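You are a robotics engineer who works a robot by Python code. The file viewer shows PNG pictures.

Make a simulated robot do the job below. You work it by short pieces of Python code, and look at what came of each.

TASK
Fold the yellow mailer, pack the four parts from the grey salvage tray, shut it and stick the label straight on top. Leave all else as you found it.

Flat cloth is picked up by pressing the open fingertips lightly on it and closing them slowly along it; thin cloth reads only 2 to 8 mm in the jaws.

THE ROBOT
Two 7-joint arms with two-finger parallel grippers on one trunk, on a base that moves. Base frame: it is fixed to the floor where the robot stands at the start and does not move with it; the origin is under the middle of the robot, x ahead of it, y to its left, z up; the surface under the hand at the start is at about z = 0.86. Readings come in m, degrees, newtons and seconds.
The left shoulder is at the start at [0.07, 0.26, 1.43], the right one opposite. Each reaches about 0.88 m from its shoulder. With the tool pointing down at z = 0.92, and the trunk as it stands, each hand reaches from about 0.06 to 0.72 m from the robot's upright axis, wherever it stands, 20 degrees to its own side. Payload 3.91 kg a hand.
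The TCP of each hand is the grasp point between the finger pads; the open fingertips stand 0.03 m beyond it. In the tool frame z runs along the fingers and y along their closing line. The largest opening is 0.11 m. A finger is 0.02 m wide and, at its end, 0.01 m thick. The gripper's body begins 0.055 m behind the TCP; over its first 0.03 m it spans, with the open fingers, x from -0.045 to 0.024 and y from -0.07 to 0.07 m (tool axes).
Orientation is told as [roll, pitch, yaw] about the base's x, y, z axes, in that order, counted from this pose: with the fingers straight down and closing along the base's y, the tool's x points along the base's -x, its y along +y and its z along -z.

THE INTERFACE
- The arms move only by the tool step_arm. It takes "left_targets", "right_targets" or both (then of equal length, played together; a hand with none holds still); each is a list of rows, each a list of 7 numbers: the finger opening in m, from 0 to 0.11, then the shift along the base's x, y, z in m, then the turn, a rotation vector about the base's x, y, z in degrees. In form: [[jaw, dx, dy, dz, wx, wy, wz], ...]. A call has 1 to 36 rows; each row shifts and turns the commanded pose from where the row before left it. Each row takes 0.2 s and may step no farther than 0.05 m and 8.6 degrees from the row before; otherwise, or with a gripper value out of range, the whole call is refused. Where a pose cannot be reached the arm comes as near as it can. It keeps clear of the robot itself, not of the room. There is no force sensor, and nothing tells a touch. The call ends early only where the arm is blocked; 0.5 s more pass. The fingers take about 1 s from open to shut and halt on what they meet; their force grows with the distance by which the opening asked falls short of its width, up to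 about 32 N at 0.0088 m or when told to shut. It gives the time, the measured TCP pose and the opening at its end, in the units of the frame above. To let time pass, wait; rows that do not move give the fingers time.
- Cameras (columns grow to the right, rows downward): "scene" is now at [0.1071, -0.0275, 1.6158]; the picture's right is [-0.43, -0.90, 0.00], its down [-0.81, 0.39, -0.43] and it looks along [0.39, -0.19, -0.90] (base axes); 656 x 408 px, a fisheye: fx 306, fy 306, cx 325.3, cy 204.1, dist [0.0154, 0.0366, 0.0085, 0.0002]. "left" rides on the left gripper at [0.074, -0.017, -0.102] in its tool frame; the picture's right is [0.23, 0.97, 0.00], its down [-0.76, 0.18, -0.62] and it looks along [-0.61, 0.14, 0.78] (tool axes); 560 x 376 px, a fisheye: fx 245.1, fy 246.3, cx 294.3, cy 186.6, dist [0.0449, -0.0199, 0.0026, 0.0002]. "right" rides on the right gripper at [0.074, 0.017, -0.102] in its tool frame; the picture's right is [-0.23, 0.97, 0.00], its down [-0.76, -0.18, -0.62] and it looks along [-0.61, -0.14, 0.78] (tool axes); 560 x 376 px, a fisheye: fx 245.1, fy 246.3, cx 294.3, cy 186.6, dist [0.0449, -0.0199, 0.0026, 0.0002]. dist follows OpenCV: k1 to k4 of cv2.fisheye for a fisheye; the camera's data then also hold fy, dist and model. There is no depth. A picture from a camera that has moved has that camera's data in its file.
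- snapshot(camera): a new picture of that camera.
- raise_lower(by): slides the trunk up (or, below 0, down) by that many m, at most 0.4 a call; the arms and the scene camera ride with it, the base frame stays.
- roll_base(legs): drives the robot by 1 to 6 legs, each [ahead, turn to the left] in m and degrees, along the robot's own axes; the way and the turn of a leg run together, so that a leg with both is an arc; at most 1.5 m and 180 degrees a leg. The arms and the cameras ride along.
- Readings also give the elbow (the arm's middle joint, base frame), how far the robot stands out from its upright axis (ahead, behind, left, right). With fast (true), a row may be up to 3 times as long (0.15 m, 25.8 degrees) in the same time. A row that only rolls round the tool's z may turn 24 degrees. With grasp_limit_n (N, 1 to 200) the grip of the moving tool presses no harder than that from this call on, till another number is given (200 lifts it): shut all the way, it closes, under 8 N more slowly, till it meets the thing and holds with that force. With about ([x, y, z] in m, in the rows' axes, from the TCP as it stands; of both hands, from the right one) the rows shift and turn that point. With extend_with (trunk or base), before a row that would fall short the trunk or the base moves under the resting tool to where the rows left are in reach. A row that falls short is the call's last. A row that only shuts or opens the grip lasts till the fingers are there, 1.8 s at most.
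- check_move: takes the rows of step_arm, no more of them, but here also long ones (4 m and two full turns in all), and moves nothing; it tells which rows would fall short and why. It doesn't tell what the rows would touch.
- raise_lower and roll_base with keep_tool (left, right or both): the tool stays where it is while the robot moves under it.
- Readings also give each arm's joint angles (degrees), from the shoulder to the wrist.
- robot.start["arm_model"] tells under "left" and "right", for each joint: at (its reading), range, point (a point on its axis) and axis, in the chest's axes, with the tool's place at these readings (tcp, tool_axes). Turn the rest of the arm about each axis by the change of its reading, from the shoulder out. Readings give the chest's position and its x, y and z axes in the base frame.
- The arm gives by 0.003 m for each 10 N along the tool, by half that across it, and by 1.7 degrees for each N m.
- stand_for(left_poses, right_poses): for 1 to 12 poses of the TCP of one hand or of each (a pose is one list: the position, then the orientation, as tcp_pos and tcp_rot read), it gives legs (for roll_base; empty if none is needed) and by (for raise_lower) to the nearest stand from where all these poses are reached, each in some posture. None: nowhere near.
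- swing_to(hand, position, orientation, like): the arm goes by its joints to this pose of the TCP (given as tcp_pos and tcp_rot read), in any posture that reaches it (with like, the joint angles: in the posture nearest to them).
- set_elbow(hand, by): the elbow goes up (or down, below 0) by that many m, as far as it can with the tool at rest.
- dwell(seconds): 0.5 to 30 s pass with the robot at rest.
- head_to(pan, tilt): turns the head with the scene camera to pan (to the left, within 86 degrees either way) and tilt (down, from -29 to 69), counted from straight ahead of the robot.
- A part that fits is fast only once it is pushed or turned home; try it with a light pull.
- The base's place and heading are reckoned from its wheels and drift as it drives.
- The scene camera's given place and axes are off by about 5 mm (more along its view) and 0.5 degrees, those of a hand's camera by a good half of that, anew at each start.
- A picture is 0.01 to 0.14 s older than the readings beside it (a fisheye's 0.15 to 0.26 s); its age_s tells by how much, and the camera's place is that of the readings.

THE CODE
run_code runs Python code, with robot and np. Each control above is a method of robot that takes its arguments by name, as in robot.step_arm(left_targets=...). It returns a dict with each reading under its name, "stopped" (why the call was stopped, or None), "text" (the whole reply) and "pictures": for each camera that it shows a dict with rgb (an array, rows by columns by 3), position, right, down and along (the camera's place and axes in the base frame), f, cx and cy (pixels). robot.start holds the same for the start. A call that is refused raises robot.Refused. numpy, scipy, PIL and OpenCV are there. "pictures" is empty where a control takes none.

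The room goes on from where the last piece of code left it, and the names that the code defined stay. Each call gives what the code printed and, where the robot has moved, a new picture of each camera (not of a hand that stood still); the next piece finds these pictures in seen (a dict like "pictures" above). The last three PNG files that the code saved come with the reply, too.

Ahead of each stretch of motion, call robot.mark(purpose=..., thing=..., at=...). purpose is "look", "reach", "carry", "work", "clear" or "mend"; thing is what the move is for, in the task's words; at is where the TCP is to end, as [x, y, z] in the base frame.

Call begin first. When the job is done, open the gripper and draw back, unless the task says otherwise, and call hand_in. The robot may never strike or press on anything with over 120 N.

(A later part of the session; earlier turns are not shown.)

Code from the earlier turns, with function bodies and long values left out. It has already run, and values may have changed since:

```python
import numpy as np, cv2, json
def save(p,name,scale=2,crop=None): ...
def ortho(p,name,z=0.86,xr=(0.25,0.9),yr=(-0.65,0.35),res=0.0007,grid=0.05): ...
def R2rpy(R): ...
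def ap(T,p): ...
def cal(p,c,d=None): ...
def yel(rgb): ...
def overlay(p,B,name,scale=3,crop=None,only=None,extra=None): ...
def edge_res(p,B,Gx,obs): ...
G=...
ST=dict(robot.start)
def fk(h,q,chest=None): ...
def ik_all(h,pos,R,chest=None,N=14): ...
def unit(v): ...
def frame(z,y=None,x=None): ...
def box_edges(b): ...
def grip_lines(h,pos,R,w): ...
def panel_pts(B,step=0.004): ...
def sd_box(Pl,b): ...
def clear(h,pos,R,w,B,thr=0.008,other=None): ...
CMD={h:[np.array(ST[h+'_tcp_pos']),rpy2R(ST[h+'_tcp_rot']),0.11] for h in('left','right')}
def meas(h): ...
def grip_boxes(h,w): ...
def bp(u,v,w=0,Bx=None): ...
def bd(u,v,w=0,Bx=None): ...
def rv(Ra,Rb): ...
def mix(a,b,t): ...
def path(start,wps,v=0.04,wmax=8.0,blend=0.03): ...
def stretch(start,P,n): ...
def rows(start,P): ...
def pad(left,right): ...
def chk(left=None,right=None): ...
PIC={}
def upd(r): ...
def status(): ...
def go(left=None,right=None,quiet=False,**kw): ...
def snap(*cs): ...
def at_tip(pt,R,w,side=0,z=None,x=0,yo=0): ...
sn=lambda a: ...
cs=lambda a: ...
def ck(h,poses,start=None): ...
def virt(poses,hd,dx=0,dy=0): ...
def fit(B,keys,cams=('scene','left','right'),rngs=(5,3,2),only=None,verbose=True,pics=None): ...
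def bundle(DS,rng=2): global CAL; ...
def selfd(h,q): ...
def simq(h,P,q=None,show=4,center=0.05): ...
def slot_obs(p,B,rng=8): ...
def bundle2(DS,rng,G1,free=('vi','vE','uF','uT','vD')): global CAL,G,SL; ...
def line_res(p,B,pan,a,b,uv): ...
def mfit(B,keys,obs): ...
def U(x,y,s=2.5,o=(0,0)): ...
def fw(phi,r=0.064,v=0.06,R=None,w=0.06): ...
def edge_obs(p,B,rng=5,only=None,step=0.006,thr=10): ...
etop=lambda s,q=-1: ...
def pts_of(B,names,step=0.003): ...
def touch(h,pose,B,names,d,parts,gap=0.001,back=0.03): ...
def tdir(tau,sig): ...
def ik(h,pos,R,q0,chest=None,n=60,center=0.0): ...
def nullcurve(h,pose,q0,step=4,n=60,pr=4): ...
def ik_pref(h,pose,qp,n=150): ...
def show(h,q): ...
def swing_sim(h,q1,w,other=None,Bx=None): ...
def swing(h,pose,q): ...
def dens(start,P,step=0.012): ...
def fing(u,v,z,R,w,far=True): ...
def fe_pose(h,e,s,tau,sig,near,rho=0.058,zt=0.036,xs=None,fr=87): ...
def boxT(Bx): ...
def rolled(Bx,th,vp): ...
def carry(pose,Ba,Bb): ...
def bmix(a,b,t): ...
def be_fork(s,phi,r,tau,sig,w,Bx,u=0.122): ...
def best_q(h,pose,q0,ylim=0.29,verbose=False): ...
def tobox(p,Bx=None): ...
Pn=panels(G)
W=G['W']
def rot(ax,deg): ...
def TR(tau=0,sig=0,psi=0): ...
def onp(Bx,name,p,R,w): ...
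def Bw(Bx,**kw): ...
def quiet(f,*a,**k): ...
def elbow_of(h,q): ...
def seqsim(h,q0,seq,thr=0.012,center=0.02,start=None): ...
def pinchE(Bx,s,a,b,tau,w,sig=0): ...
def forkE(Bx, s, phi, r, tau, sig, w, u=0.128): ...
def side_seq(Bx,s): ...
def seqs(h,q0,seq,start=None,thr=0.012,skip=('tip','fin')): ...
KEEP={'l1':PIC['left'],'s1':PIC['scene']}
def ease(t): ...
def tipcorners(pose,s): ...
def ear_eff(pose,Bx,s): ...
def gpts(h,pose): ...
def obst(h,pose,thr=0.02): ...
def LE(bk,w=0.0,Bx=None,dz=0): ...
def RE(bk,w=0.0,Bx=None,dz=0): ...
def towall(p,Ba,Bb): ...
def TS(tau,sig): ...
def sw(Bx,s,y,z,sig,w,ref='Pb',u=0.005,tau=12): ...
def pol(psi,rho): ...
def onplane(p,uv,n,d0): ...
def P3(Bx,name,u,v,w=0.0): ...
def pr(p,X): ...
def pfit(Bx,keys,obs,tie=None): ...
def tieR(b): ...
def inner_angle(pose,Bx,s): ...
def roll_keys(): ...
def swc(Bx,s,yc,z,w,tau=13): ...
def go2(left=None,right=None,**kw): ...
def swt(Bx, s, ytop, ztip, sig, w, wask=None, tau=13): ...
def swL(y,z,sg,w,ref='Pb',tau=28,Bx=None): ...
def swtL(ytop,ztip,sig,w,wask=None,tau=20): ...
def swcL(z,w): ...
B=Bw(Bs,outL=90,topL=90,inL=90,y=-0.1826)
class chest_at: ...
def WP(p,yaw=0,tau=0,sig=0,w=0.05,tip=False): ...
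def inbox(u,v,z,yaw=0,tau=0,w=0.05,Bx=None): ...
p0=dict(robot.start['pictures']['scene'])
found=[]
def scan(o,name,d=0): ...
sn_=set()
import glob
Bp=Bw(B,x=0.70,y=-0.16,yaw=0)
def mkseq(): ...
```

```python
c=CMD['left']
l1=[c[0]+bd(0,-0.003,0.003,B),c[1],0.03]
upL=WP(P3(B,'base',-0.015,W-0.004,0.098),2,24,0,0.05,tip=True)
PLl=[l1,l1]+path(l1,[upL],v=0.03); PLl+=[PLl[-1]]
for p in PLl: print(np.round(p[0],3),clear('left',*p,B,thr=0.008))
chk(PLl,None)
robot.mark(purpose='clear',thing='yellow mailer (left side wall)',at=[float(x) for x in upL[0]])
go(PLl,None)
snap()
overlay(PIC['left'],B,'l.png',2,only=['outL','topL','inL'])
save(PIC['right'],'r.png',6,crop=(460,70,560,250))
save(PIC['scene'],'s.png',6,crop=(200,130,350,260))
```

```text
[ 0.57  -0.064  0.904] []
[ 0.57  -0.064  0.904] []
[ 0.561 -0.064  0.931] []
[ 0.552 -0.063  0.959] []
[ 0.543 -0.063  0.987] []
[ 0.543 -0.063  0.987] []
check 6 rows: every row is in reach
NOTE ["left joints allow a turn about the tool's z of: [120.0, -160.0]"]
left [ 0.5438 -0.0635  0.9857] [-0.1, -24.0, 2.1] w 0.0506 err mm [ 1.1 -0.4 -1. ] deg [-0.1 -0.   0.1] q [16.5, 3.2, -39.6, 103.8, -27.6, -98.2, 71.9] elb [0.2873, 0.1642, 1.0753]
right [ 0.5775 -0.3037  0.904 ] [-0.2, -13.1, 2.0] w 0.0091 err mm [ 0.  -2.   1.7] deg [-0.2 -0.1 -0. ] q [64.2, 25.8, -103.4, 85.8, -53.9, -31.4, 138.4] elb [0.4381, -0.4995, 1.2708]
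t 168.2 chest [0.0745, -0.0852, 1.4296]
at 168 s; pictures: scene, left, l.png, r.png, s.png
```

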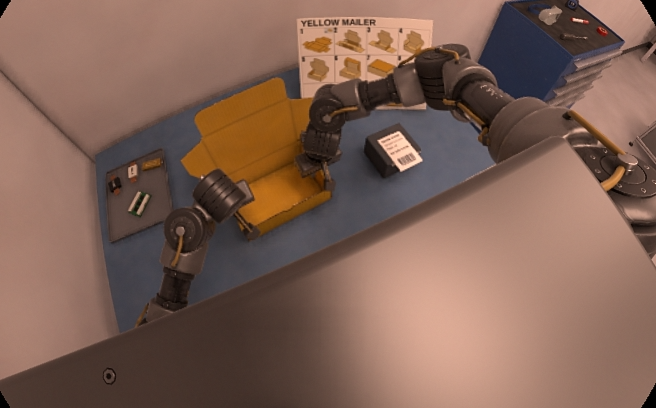

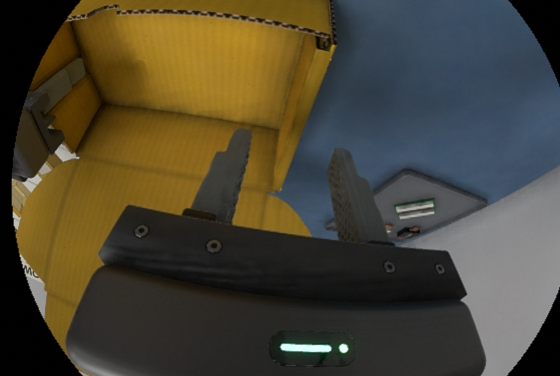

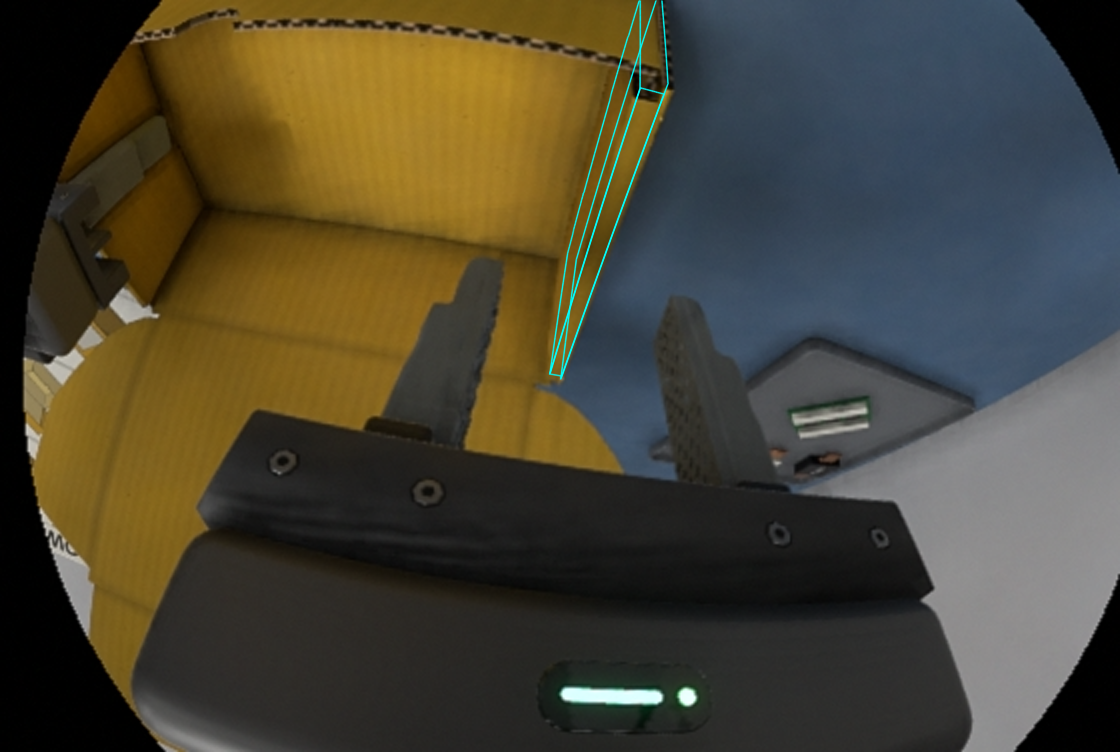

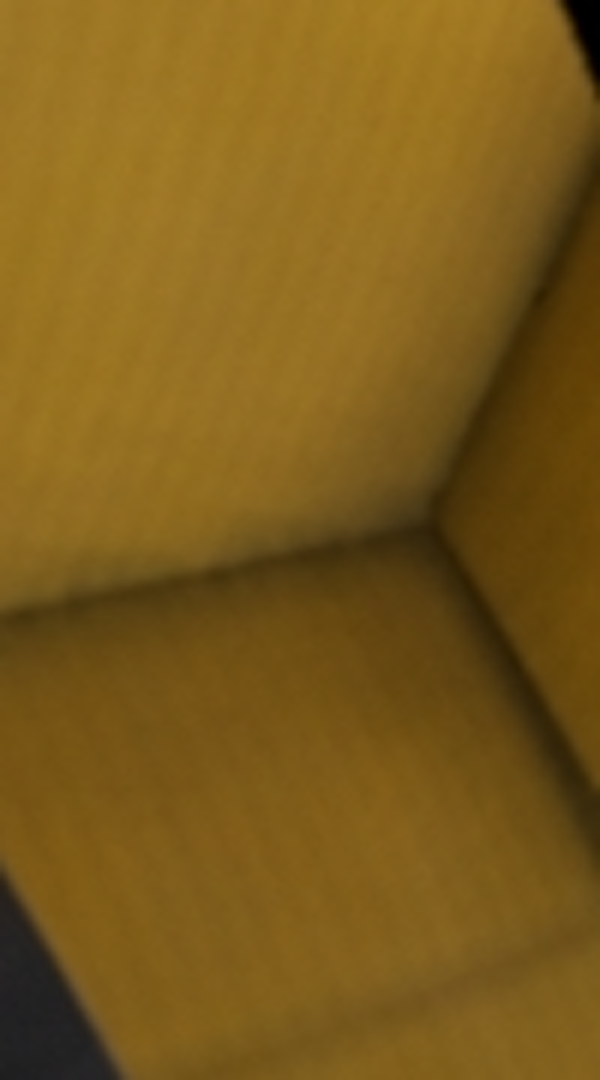

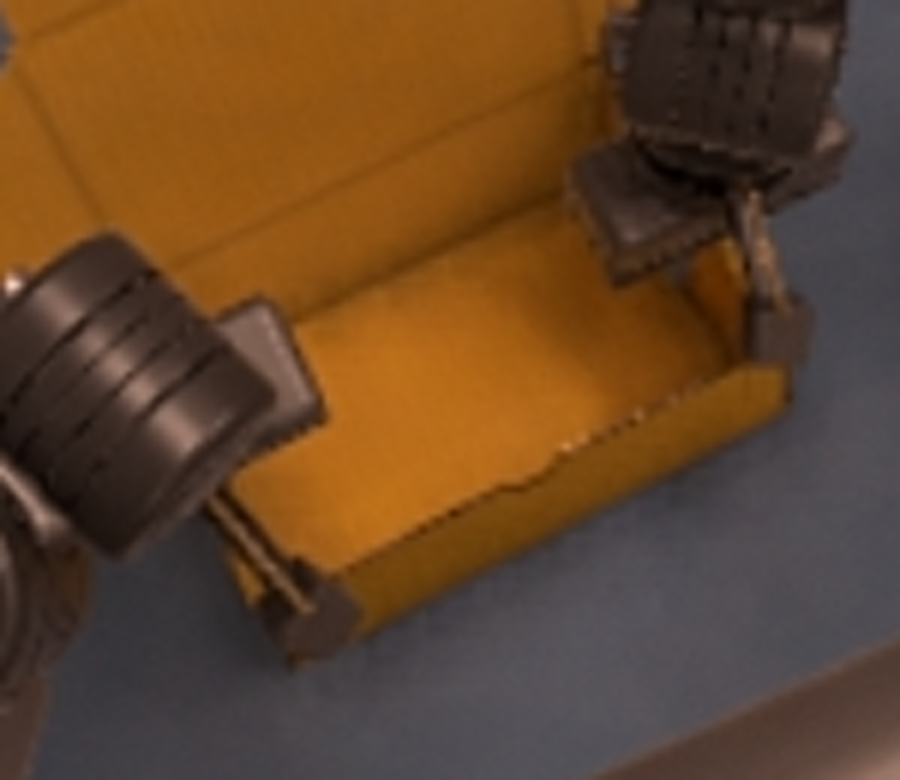

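```python
B=Bw(B,x=0.576)
Bp=Bw(B,x=0.70,y=-0.162,yaw=0)
gR=[CMD['right'][0]+[0,0,0.001],CMD['right'][1],0.004]
n=7
PRr=[carry(gR,B,bmix(B,Bp,ease((i+1)/n))) for i in range(n)]
e=PRr[-1]; PRr+=[[e[0].copy(),e[1],0.03]]
r1=PRr[-1]
upR=WP(P3(Bp,'base',-0.012,-W+0.003,0.098),0,16,0,0.03,tip=True)
parkR=WP((0.325,-0.50,1.04),80,0,0,0.03)
PRr+=path(r1,[upR,mix(upR,parkR,0.5),parkR],v=0.045,wmax=8,blend=0.03); PRr+=[PRr[-1]]
preL=WP((0.55,0.175,0.985),-35,22,0,0.075)
Pl=path(CMD['left'],[WP((0.55,0.05,0.988),-18,24,0,0.06),preL],v=0.025,wmax=5,blend=0.03)
PLl=Pl+[Pl[-1]]*(len(PRr)-len(Pl)); print(len(PRr))
for i,(a_,b_) in enumerate(zip(PLl,PRr)):
    Bx=bmix(B,Bp,ease(min(1,(i+1)/n)))
    c=(clear('right',*b_,Bx,thr=0.01,other=('left',*a_)) if i>=n else [])+obst('right',b_)+clear('left',*a_,Bx,thr=0.012)
    if c: print(i,c)
simq('right',PRr,show=3); simq('left',PLl,show=4)
chk(PLl,PRr)
```

```text
21
7 [('tip-', 'outR', 9.4), ('fin-', 'outR', 9.4), ('fin-', 'topR', 9.4), ('tip-', 'feR', 6.9), ('fin-', 'feR', 6.9)]
8 [('tip-', 'feR', 8.2)]
right 0 [  63   25 -101   84  -55  -31  137] e 0.0 0.0 self 0.095 elb [ 0.44 -0.5   1.26]
right 3 [ 63  18 -96  66 -55 -25 127] e 0.0 0.0 self 0.1 elb [ 0.45 -0.46  1.26]
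right 6 [ 64  11 -95  48 -54 -19 120] e 0.0 0.0 self 0.105 elb [ 0.47 -0.41  1.26]
right 9 [ 69  21 -91  75 -65 -27 132] e 0.0 0.0 self 0.098 elb [ 0.46 -0.48  1.3 ]
right 12 [ 74  37 -99 102 -65 -25 122] e 0.0 0.0 self 0.1 elb [ 0.42 -0.57  1.33]
right 15 [  78   51 -108  121  -64  -24  103] e 0.0 0.0 self 0.101 elb [ 0.37 -0.64  1.37]
right 18 [  78   67 -111  134  -68  -26   78] e 0.0 0.0 self 0.096 elb [ 0.28 -0.69  1.38]
right 20 [  77   72 -111  138  -69  -27   68] e 0.0 0.0 self 0.092 elb [ 0.25 -0.71  1.39]
left 0 [ 13   4 -33 107 -29 -97  64] e 0.0 0.0 self 0.015 elb [0.27 0.17 1.07]
left 4 [  1 -10   3 114 -33 -93  13] e 0.0 0.0 self 0.002 elb [0.2  0.11 1.06]
left 5 [  2 -15  12 115 -31 -94  -3] e 0.0 0.0 self -0.003 elb [0.2  0.08 1.06]
left 6 [  3 -19  20 115 -28 -96 -18] e 0.0 0.0 self -0.005 elb [0.2  0.06 1.07]
left 7 [  6 -21  27 115 -23 -98 -32] e 0.0 0.0 self -0.007 elb [0.22 0.04 1.08]
left 8 [   8  -21   31  115  -16 -100  -45] e 0.0 0.0 self -0.005 elb [0.23 0.05 1.08]
left 9 [  10  -20   35  114  -12 -102  -56] e 0.0 0.0 self 0.0 elb [0.24 0.05 1.08]
left 10 [  10  -19   33  114   -8 -102  -57] e 0.0 0.0 self 0.002 elb [0.24 0.06 1.08]
left 11 [   9  -18   30  114   -4 -102  -59] e 0.0 0.0 self 0.003 elb [0.24 0.06 1.07]
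left 12 [   8  -17   28  114   -1 -102  -60] e 0.0 0.0 self 0.005 elb [0.23 0.07 1.07]
left 16 [   7  -13   21  114   13 -102  -66] e 0.0 0.0 self 0.007 elb [0.23 0.09 1.06]
left 20 [   6  -10   15  114   23 -103  -70] e 0.0 0.0 self 0.007 elb [0.22 0.11 1.06]
check 21 rows: every row is in reach
at 168 s; pictures: scene
```

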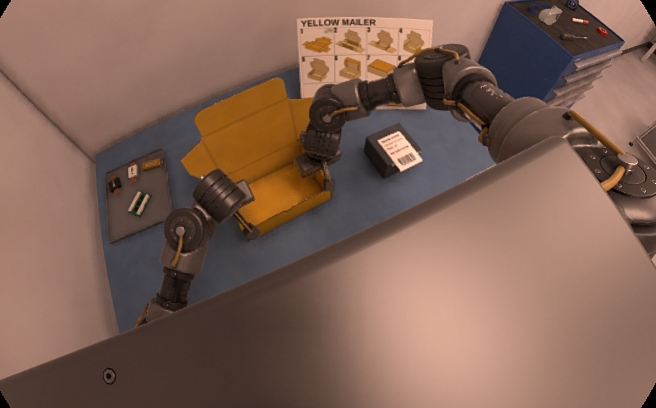

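```python
preL=WP((0.555,0.17,0.985),-35,25,0,0.075)
Pl=path(CMD['left'],[WP((0.555,0.05,0.988),-18,26,0,0.06),preL],v=0.025,wmax=5,blend=0.03)
PLl=Pl+[Pl[-1]]*(len(PRr)-len(Pl))
chk(PLl,PRr)
robot.mark(purpose='carry',thing='yellow mailer (slide it to the packing place and let go)',at=[float(x) for x in e[0]])
go(PLl[:n+1],PRr[:n+1],quiet=True)
robot.mark(purpose='clear',thing='yellow mailer',at=[float(x) for x in parkR[0]])
go(PLl[n+1:],PRr[n+1:])
snap()
B=dict(Bp)
overlay(PIC['scene'],B,'s.png',4,crop=(80,30,380,270))
save(PIC['right'],'r.png',2)
save(PIC['left'],'l.png',2)
```

```text
check 21 rows: every row is in reach
NOTE ["left joints allow a turn about the tool's z of: [10.0, -250.0]", "right joints allow a turn about the tool's z of: [200.0, -330.0]"]
NOTE ["left joints allow a turn about the tool's z of: [0.0, -40.0]", "right joints allow a turn about the tool's z of: [100.0, -240.0]"]
left [0.5533 0.1707 0.9855] [0.0, -25.2, -34.8] w 0.0754 err mm [-1.7  0.7  0.5] deg [-0.1 -0.2  0.2] q [6.1, -9.6, 12.6, 113.6, 36.5, -101.7, -80.0] elb [0.2225, 0.1095, 1.0589]
right [ 0.3266 -0.5034  1.0397] [0.0, 0.2, 80.1] w 0.0303 err mm [ 1.6 -3.4 -0.3] deg [-0.2  0.   0.1] q [77.6, 72.3, -110.8, 137.5, -69.6, -26.2, 68.0] elb [0.248, -0.709, 1.3842]
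t 176.2 chest [0.0747, -0.0856, 1.4279]
at 176 s; pictures: scene, right, left, s.png, r.png, l.png
```

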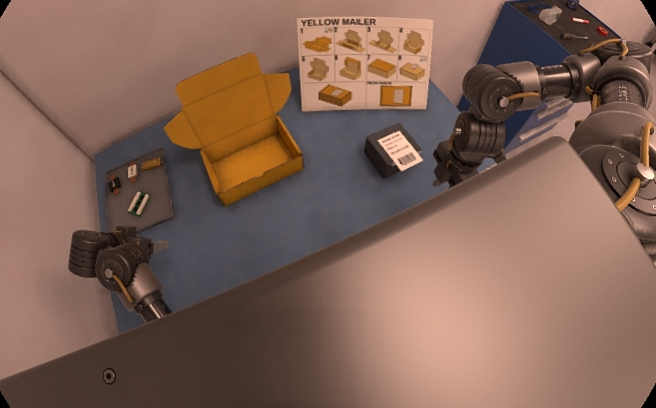

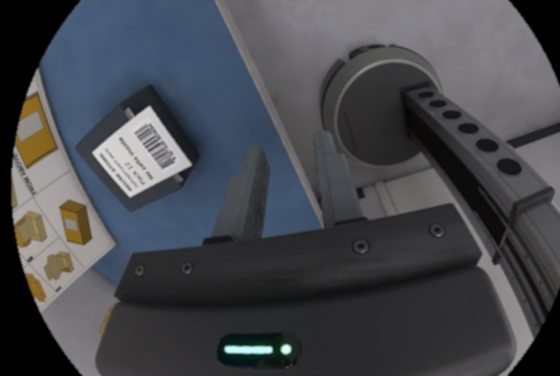

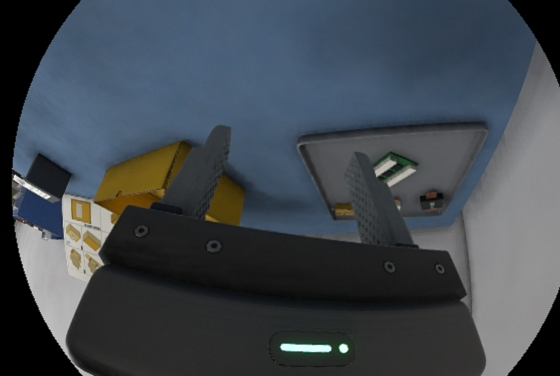

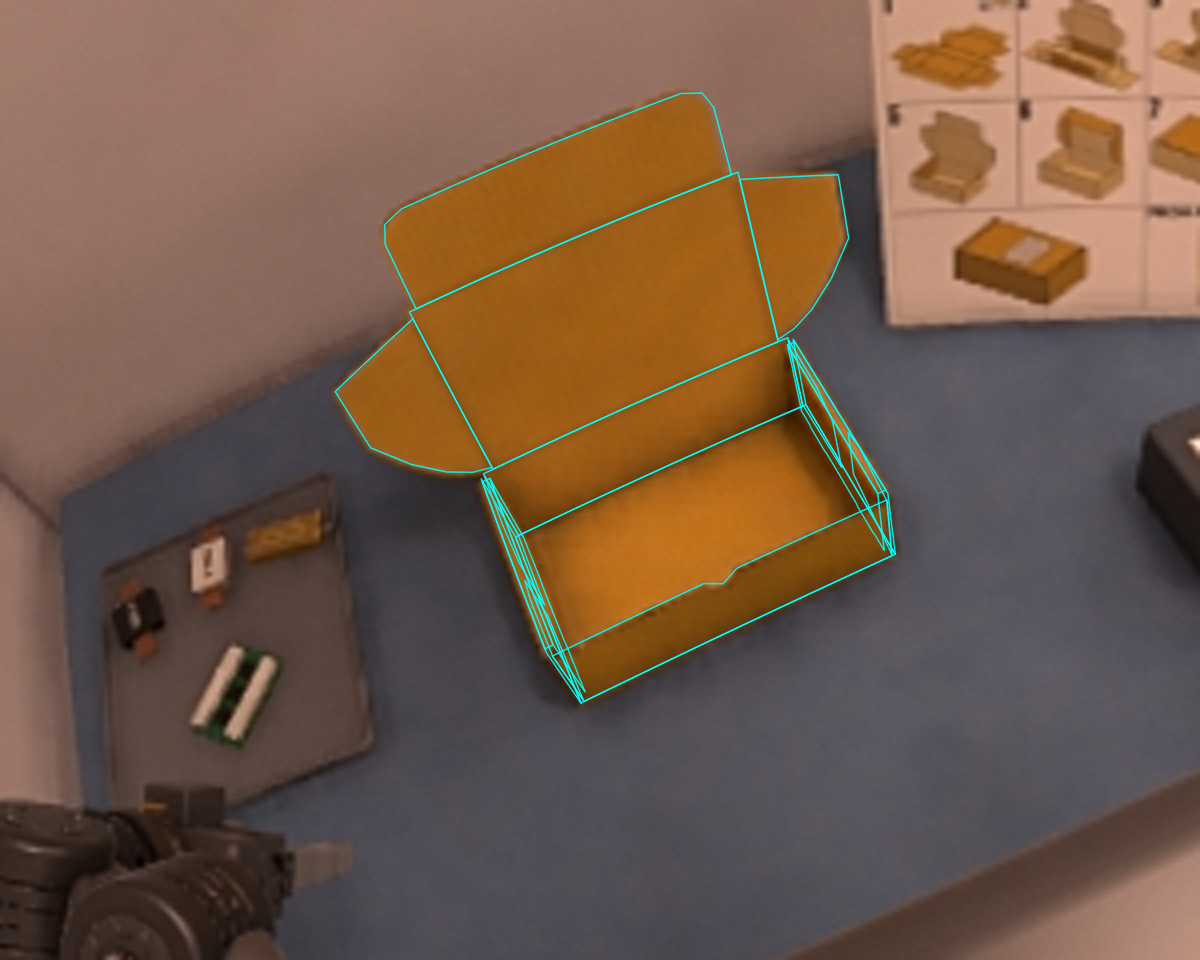

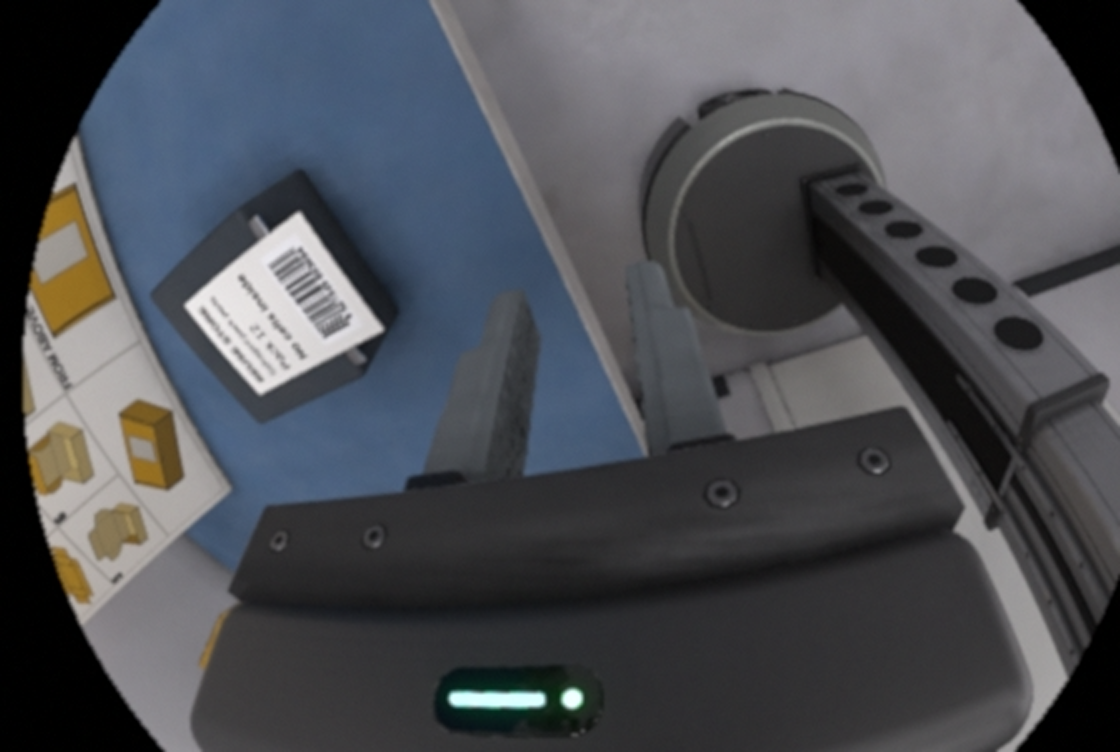

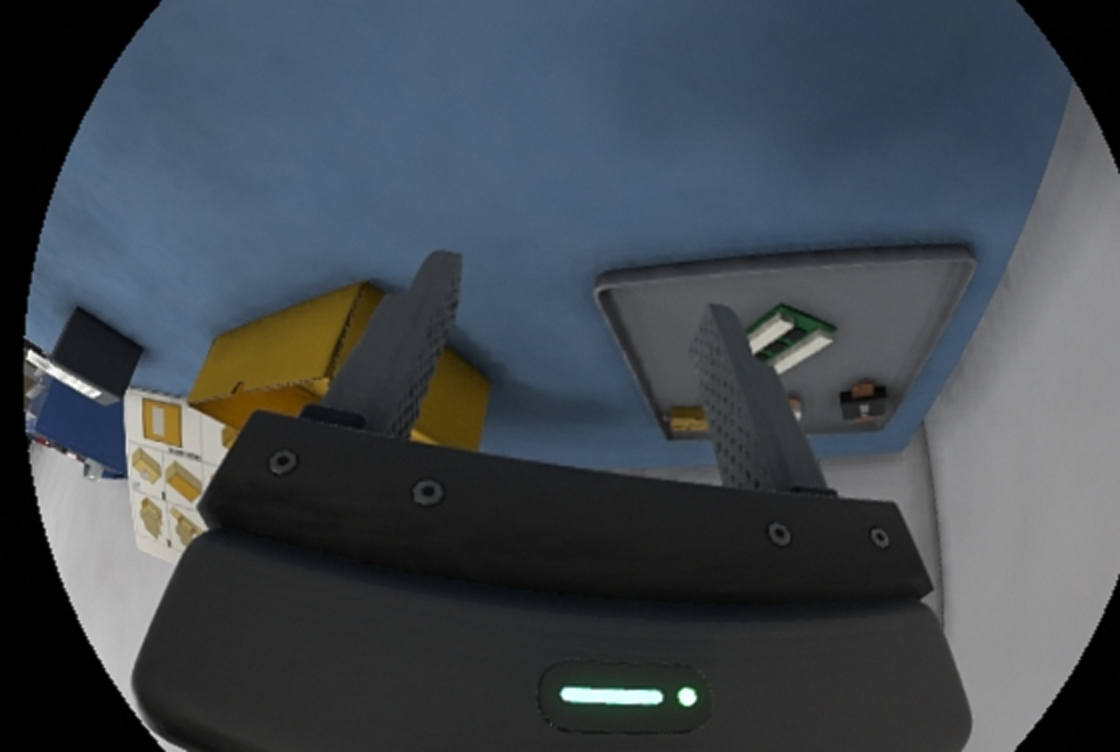

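```python
import inspect, time
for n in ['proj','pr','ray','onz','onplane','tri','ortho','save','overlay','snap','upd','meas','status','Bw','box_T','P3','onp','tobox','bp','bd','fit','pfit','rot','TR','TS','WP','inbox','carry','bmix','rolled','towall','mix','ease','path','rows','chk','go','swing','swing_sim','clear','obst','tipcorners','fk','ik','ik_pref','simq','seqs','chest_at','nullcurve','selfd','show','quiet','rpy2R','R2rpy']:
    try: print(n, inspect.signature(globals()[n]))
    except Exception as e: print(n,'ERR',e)
print(B); print(G); print({k:v for k,v in Pn.items()})
status()
snap()
save(PIC['scene'],'s.png',1.5)
```

```text
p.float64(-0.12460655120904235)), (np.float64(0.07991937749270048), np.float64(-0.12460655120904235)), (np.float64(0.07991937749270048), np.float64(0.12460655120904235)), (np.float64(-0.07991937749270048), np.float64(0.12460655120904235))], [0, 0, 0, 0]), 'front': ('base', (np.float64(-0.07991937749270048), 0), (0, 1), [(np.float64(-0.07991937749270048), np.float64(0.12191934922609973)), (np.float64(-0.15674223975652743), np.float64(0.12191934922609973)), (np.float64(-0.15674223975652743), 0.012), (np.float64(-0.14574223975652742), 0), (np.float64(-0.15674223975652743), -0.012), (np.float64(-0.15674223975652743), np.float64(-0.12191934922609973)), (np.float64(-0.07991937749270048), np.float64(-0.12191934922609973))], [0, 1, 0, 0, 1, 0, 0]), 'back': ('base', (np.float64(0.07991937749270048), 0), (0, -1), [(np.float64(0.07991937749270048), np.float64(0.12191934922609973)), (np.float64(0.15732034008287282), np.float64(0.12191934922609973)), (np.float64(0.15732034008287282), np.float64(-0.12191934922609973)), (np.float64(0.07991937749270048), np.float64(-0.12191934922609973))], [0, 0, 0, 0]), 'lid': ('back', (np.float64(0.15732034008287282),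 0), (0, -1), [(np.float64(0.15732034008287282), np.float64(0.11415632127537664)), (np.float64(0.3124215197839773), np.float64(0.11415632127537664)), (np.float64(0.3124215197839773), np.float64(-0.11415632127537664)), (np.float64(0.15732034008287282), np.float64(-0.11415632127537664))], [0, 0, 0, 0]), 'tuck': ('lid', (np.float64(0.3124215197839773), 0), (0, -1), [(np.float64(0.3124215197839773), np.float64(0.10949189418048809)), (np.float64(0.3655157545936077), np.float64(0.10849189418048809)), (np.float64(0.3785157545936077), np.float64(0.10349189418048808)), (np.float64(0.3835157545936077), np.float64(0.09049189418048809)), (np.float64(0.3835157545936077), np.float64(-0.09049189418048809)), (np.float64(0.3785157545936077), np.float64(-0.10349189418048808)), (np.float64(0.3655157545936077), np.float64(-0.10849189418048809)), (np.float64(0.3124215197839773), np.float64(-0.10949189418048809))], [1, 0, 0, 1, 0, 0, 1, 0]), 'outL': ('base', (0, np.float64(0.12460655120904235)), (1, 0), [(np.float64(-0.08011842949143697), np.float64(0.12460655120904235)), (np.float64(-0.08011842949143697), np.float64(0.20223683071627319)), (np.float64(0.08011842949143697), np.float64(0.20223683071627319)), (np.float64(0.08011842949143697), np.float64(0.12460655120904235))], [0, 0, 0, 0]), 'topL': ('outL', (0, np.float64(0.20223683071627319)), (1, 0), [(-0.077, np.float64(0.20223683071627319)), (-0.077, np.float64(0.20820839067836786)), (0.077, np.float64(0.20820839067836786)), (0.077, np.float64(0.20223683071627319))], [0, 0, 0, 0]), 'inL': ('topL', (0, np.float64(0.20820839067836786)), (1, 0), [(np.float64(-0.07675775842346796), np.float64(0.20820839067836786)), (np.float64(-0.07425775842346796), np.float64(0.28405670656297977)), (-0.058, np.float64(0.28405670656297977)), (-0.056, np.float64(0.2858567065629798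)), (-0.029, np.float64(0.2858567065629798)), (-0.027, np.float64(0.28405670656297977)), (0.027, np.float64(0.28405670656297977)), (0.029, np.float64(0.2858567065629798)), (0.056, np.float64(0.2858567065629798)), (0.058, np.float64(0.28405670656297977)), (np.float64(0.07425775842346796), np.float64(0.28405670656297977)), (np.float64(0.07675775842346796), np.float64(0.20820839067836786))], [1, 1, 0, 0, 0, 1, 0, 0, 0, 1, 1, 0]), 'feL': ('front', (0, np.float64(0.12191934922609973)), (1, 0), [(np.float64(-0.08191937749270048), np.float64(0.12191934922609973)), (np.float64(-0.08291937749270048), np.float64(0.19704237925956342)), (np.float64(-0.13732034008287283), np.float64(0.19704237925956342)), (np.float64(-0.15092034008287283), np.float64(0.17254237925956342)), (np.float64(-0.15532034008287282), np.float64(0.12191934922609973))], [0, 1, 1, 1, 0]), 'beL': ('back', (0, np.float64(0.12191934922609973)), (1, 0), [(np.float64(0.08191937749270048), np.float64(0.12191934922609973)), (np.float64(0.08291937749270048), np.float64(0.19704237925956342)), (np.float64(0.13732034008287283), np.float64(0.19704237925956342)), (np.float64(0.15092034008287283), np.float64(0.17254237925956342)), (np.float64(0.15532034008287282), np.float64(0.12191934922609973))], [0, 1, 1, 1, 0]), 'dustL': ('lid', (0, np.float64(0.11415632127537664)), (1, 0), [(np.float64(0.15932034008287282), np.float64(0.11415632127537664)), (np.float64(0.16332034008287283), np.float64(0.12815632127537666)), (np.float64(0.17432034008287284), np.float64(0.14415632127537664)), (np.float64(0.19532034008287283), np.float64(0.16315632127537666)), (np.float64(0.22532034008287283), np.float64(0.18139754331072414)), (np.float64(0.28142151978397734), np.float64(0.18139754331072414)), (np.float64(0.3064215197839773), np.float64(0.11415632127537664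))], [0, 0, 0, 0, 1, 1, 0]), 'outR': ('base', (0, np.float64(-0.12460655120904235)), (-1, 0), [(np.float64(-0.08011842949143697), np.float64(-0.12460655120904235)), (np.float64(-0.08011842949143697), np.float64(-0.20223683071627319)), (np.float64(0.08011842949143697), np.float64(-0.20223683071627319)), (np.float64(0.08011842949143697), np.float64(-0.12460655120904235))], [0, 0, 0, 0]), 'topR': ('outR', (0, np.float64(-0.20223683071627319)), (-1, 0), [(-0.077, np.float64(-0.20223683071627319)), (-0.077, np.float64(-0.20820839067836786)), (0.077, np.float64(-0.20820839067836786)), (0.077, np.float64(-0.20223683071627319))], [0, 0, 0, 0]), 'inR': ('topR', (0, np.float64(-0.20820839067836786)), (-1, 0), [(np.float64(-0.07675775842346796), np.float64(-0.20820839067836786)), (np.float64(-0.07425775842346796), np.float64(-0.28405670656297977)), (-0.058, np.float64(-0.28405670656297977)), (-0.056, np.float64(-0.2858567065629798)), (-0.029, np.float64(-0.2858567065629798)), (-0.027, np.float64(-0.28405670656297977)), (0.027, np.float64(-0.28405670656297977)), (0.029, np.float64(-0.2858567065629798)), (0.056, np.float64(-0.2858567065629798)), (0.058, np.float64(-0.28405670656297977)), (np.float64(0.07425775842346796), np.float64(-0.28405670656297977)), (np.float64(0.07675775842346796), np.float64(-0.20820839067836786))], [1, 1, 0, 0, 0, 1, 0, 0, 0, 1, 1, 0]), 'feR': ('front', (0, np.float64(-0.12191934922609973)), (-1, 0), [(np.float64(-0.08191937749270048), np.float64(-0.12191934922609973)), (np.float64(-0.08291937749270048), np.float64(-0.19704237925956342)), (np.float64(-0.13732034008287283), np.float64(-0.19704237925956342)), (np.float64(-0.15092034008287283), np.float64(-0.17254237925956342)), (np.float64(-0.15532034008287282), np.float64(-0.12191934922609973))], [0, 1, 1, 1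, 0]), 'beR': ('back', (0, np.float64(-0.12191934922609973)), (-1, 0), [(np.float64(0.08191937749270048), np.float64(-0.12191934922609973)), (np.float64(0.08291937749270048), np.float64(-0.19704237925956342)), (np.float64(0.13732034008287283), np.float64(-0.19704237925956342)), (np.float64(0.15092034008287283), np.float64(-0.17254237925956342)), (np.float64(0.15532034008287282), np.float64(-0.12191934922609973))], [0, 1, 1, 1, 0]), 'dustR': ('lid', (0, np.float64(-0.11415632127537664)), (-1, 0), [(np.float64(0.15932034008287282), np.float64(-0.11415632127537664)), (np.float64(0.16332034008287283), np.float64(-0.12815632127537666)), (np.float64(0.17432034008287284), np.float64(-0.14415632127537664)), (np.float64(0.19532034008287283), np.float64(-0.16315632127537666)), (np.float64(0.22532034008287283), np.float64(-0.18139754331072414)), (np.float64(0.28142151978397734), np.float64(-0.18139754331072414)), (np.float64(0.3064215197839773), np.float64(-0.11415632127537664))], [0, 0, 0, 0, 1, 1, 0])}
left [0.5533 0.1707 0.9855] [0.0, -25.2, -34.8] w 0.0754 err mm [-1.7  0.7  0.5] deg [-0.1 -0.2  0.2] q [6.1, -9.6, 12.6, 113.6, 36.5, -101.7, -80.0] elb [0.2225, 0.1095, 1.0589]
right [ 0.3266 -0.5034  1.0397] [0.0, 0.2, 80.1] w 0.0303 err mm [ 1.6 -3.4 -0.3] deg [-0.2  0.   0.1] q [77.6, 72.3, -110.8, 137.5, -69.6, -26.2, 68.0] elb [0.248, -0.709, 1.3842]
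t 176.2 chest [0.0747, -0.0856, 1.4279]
at 176 s; pictures: s.png
```

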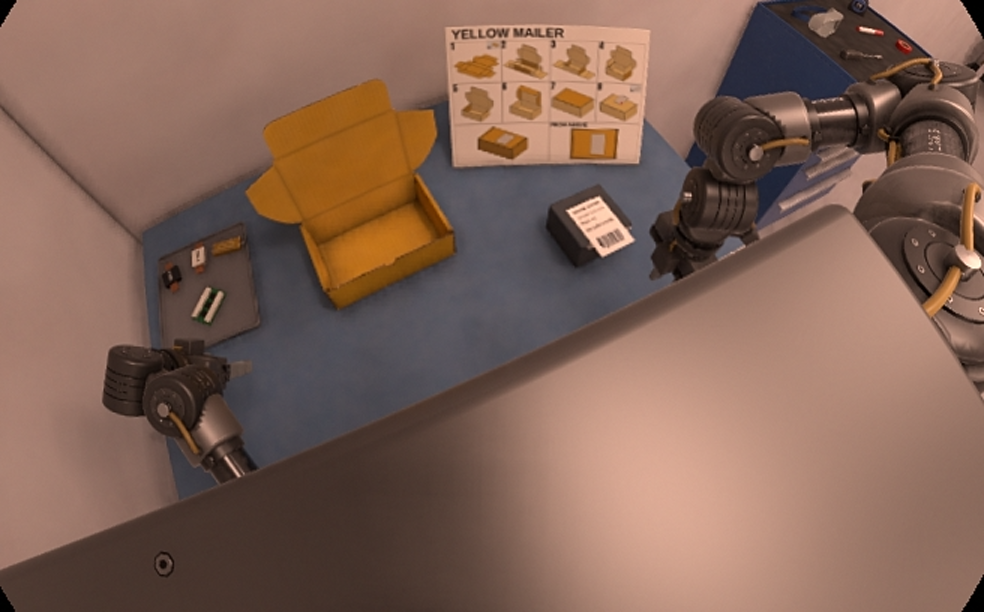

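```python
print(ST['stands out'], ST['robot x, y, heading'], ST['trunk travel left (down, up)'])
robot.mark(purpose='reach', thing='the parts on the grey salvage tray', at=[0.723,0.163,0.985])
r=robot.roll_base(legs=[[0.17,0]])
print(r['text'][:1500])
upd(r)
for h in ('left','right'):
    m=meas(h); print(h,m)
```

```text
[0.508, 0.284, 0.385, 0.683] [0.0696, -0.0835, -2.8] [-0.94, 0.0]
t: 179.1
left_tcp_pos: [0.722, 0.1587, 0.9873]
left_tcp_rot: [0.0, -25.2, -34.9]
left_gripper_width: 0.0754
left_joint angles: [6.1, -7.0, 8.7, 112.9, 44.6, -102.0, -83.6]
left_elbow: [0.3937, 0.1147, 1.0601]
right_tcp_pos: [0.4945, -0.5126, 1.04]
right_tcp_rot: [0.0, 0.2, 80.1]
right_gripper_width: 0.0303
right_joint angles: [77.3, 72.2, -110.9, 137.2, -69.3, -26.4, 67.7]
right_elbow: [0.4162, -0.7163, 1.3893]
trunk travel left (down, up): [-0.94, 0.0]
robot x, y, heading: [0.2427, -0.0986, -3.0]
stands out: [0.507, 0.284, 0.384, 0.683]
chest position: [0.2417, -0.0958, 1.4291]
chest axes: [[0.9985, -0.0551, 0.0012], [0.0551, 0.9985, 0.0002], [-0.0012, -0.0001, 1.0]]
head pan, tilt: [-25.7, 64.4]
left [array([0.722 , 0.1587, 0.9873]), array([[-0.7421,  0.5721,  0.3492],
       [ 0.5177,  0.8202, -0.2436],
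       [-0.4258,  0.    , -0.9048]]), 0.0754]
right [array([ 0.4945, -0.5126,  1.04  ]), array([[-0.1719, -0.9851, -0.0006],
       [-0.9851,  0.1719, -0.0034],
       [ 0.0035,  0.    , -1.    ]]), 0.0303]
at 179 s; pictures: scene, right, left
```

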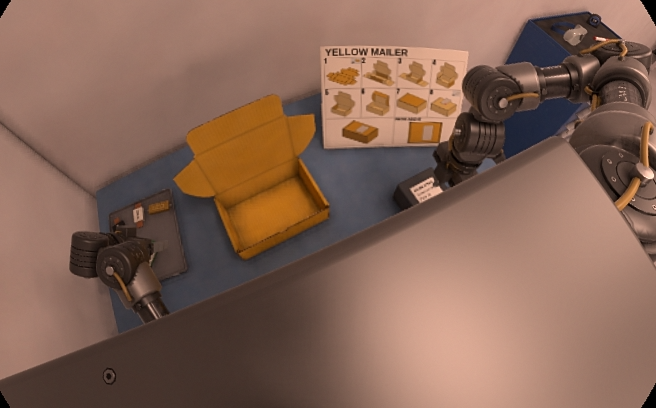

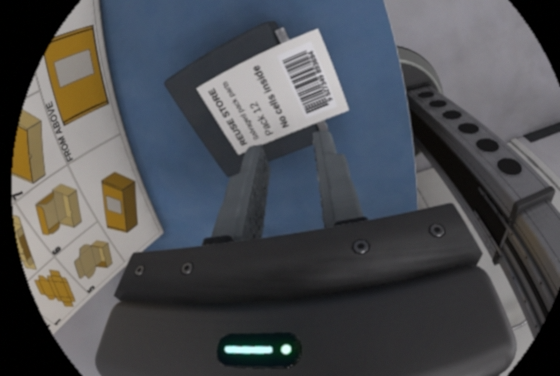

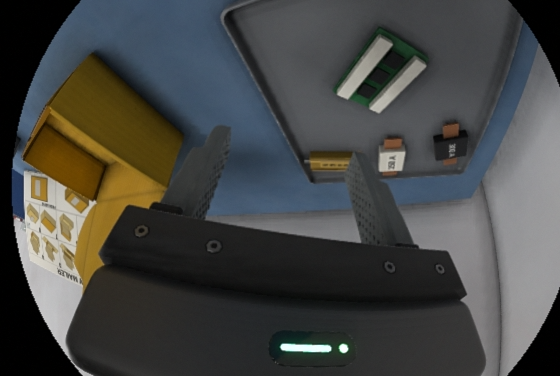

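```python
for h in ('left','right'):
    CMD[h]=meas(h)
CMD['left'][2]=0.075; CMD['right'][2]=0.03
snap()
KEEP['t_left0']=PIC['left']; KEEP['t_scene0']=PIC['scene']; KEEP['t_right0']=PIC['right']
B=dict(Bp)
overlay(PIC['scene'],B,'a.png',4,(160,80,345,270))
ortho(PIC['left'],'b.png',z=0.875,xr=(0.62,0.98),yr=(0.06,0.38),res=0.0004,grid=0.02)
ortho(PIC['scene'],'c.png',z=0.875,xr=(0.62,0.98),yr=(0.06,0.38),res=0.0004,grid=0.02)
```

```text
at 179 s; pictures: a.png, b.png, c.png
```

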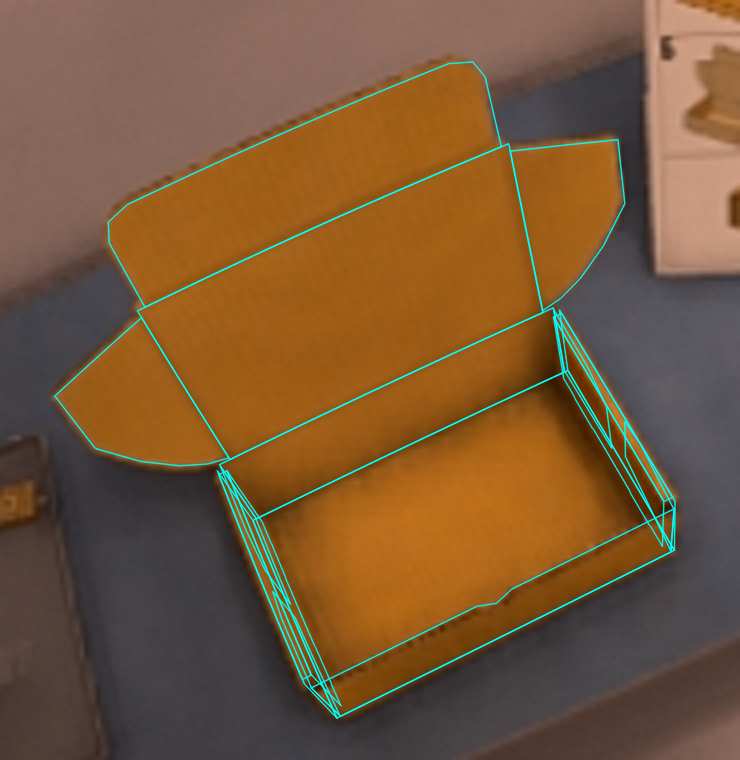

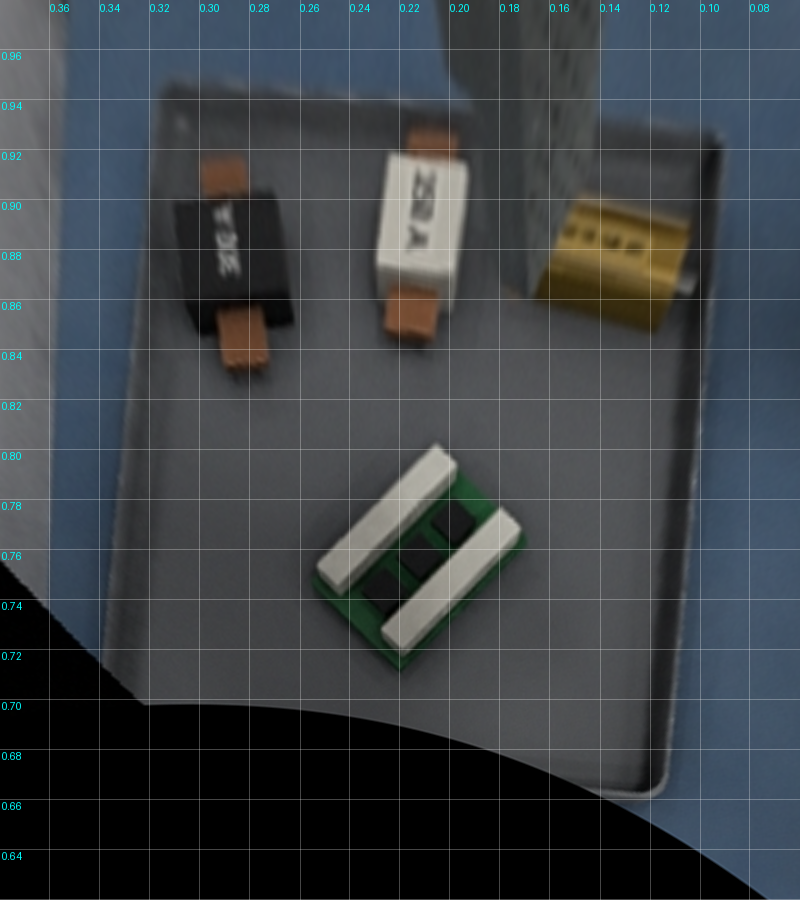

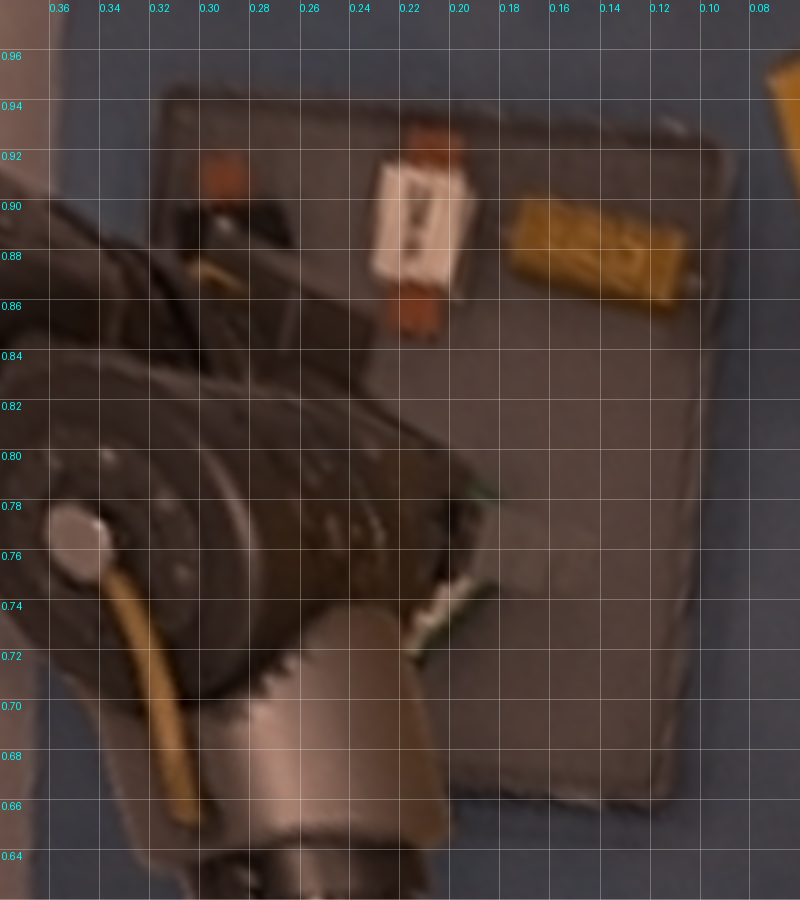

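```python
save(PIC['left'],'a.png',5,(290,10,490,195))
print(PIC['left']['position'])
print(list(KEEP.keys()))
save(PIC['right'],'b.png',3,(0,0,400,376))
```

```text
[0.621  0.2092 1.047 ]
['l1', 's1', 'l2', 's2', 'l3', 's3', 'r3', 's4', 'r5', 's6', 'l6', 's7', 't_left0', 't_scene0', 't_right0']
at 179 s; pictures: a.png, b.png
```

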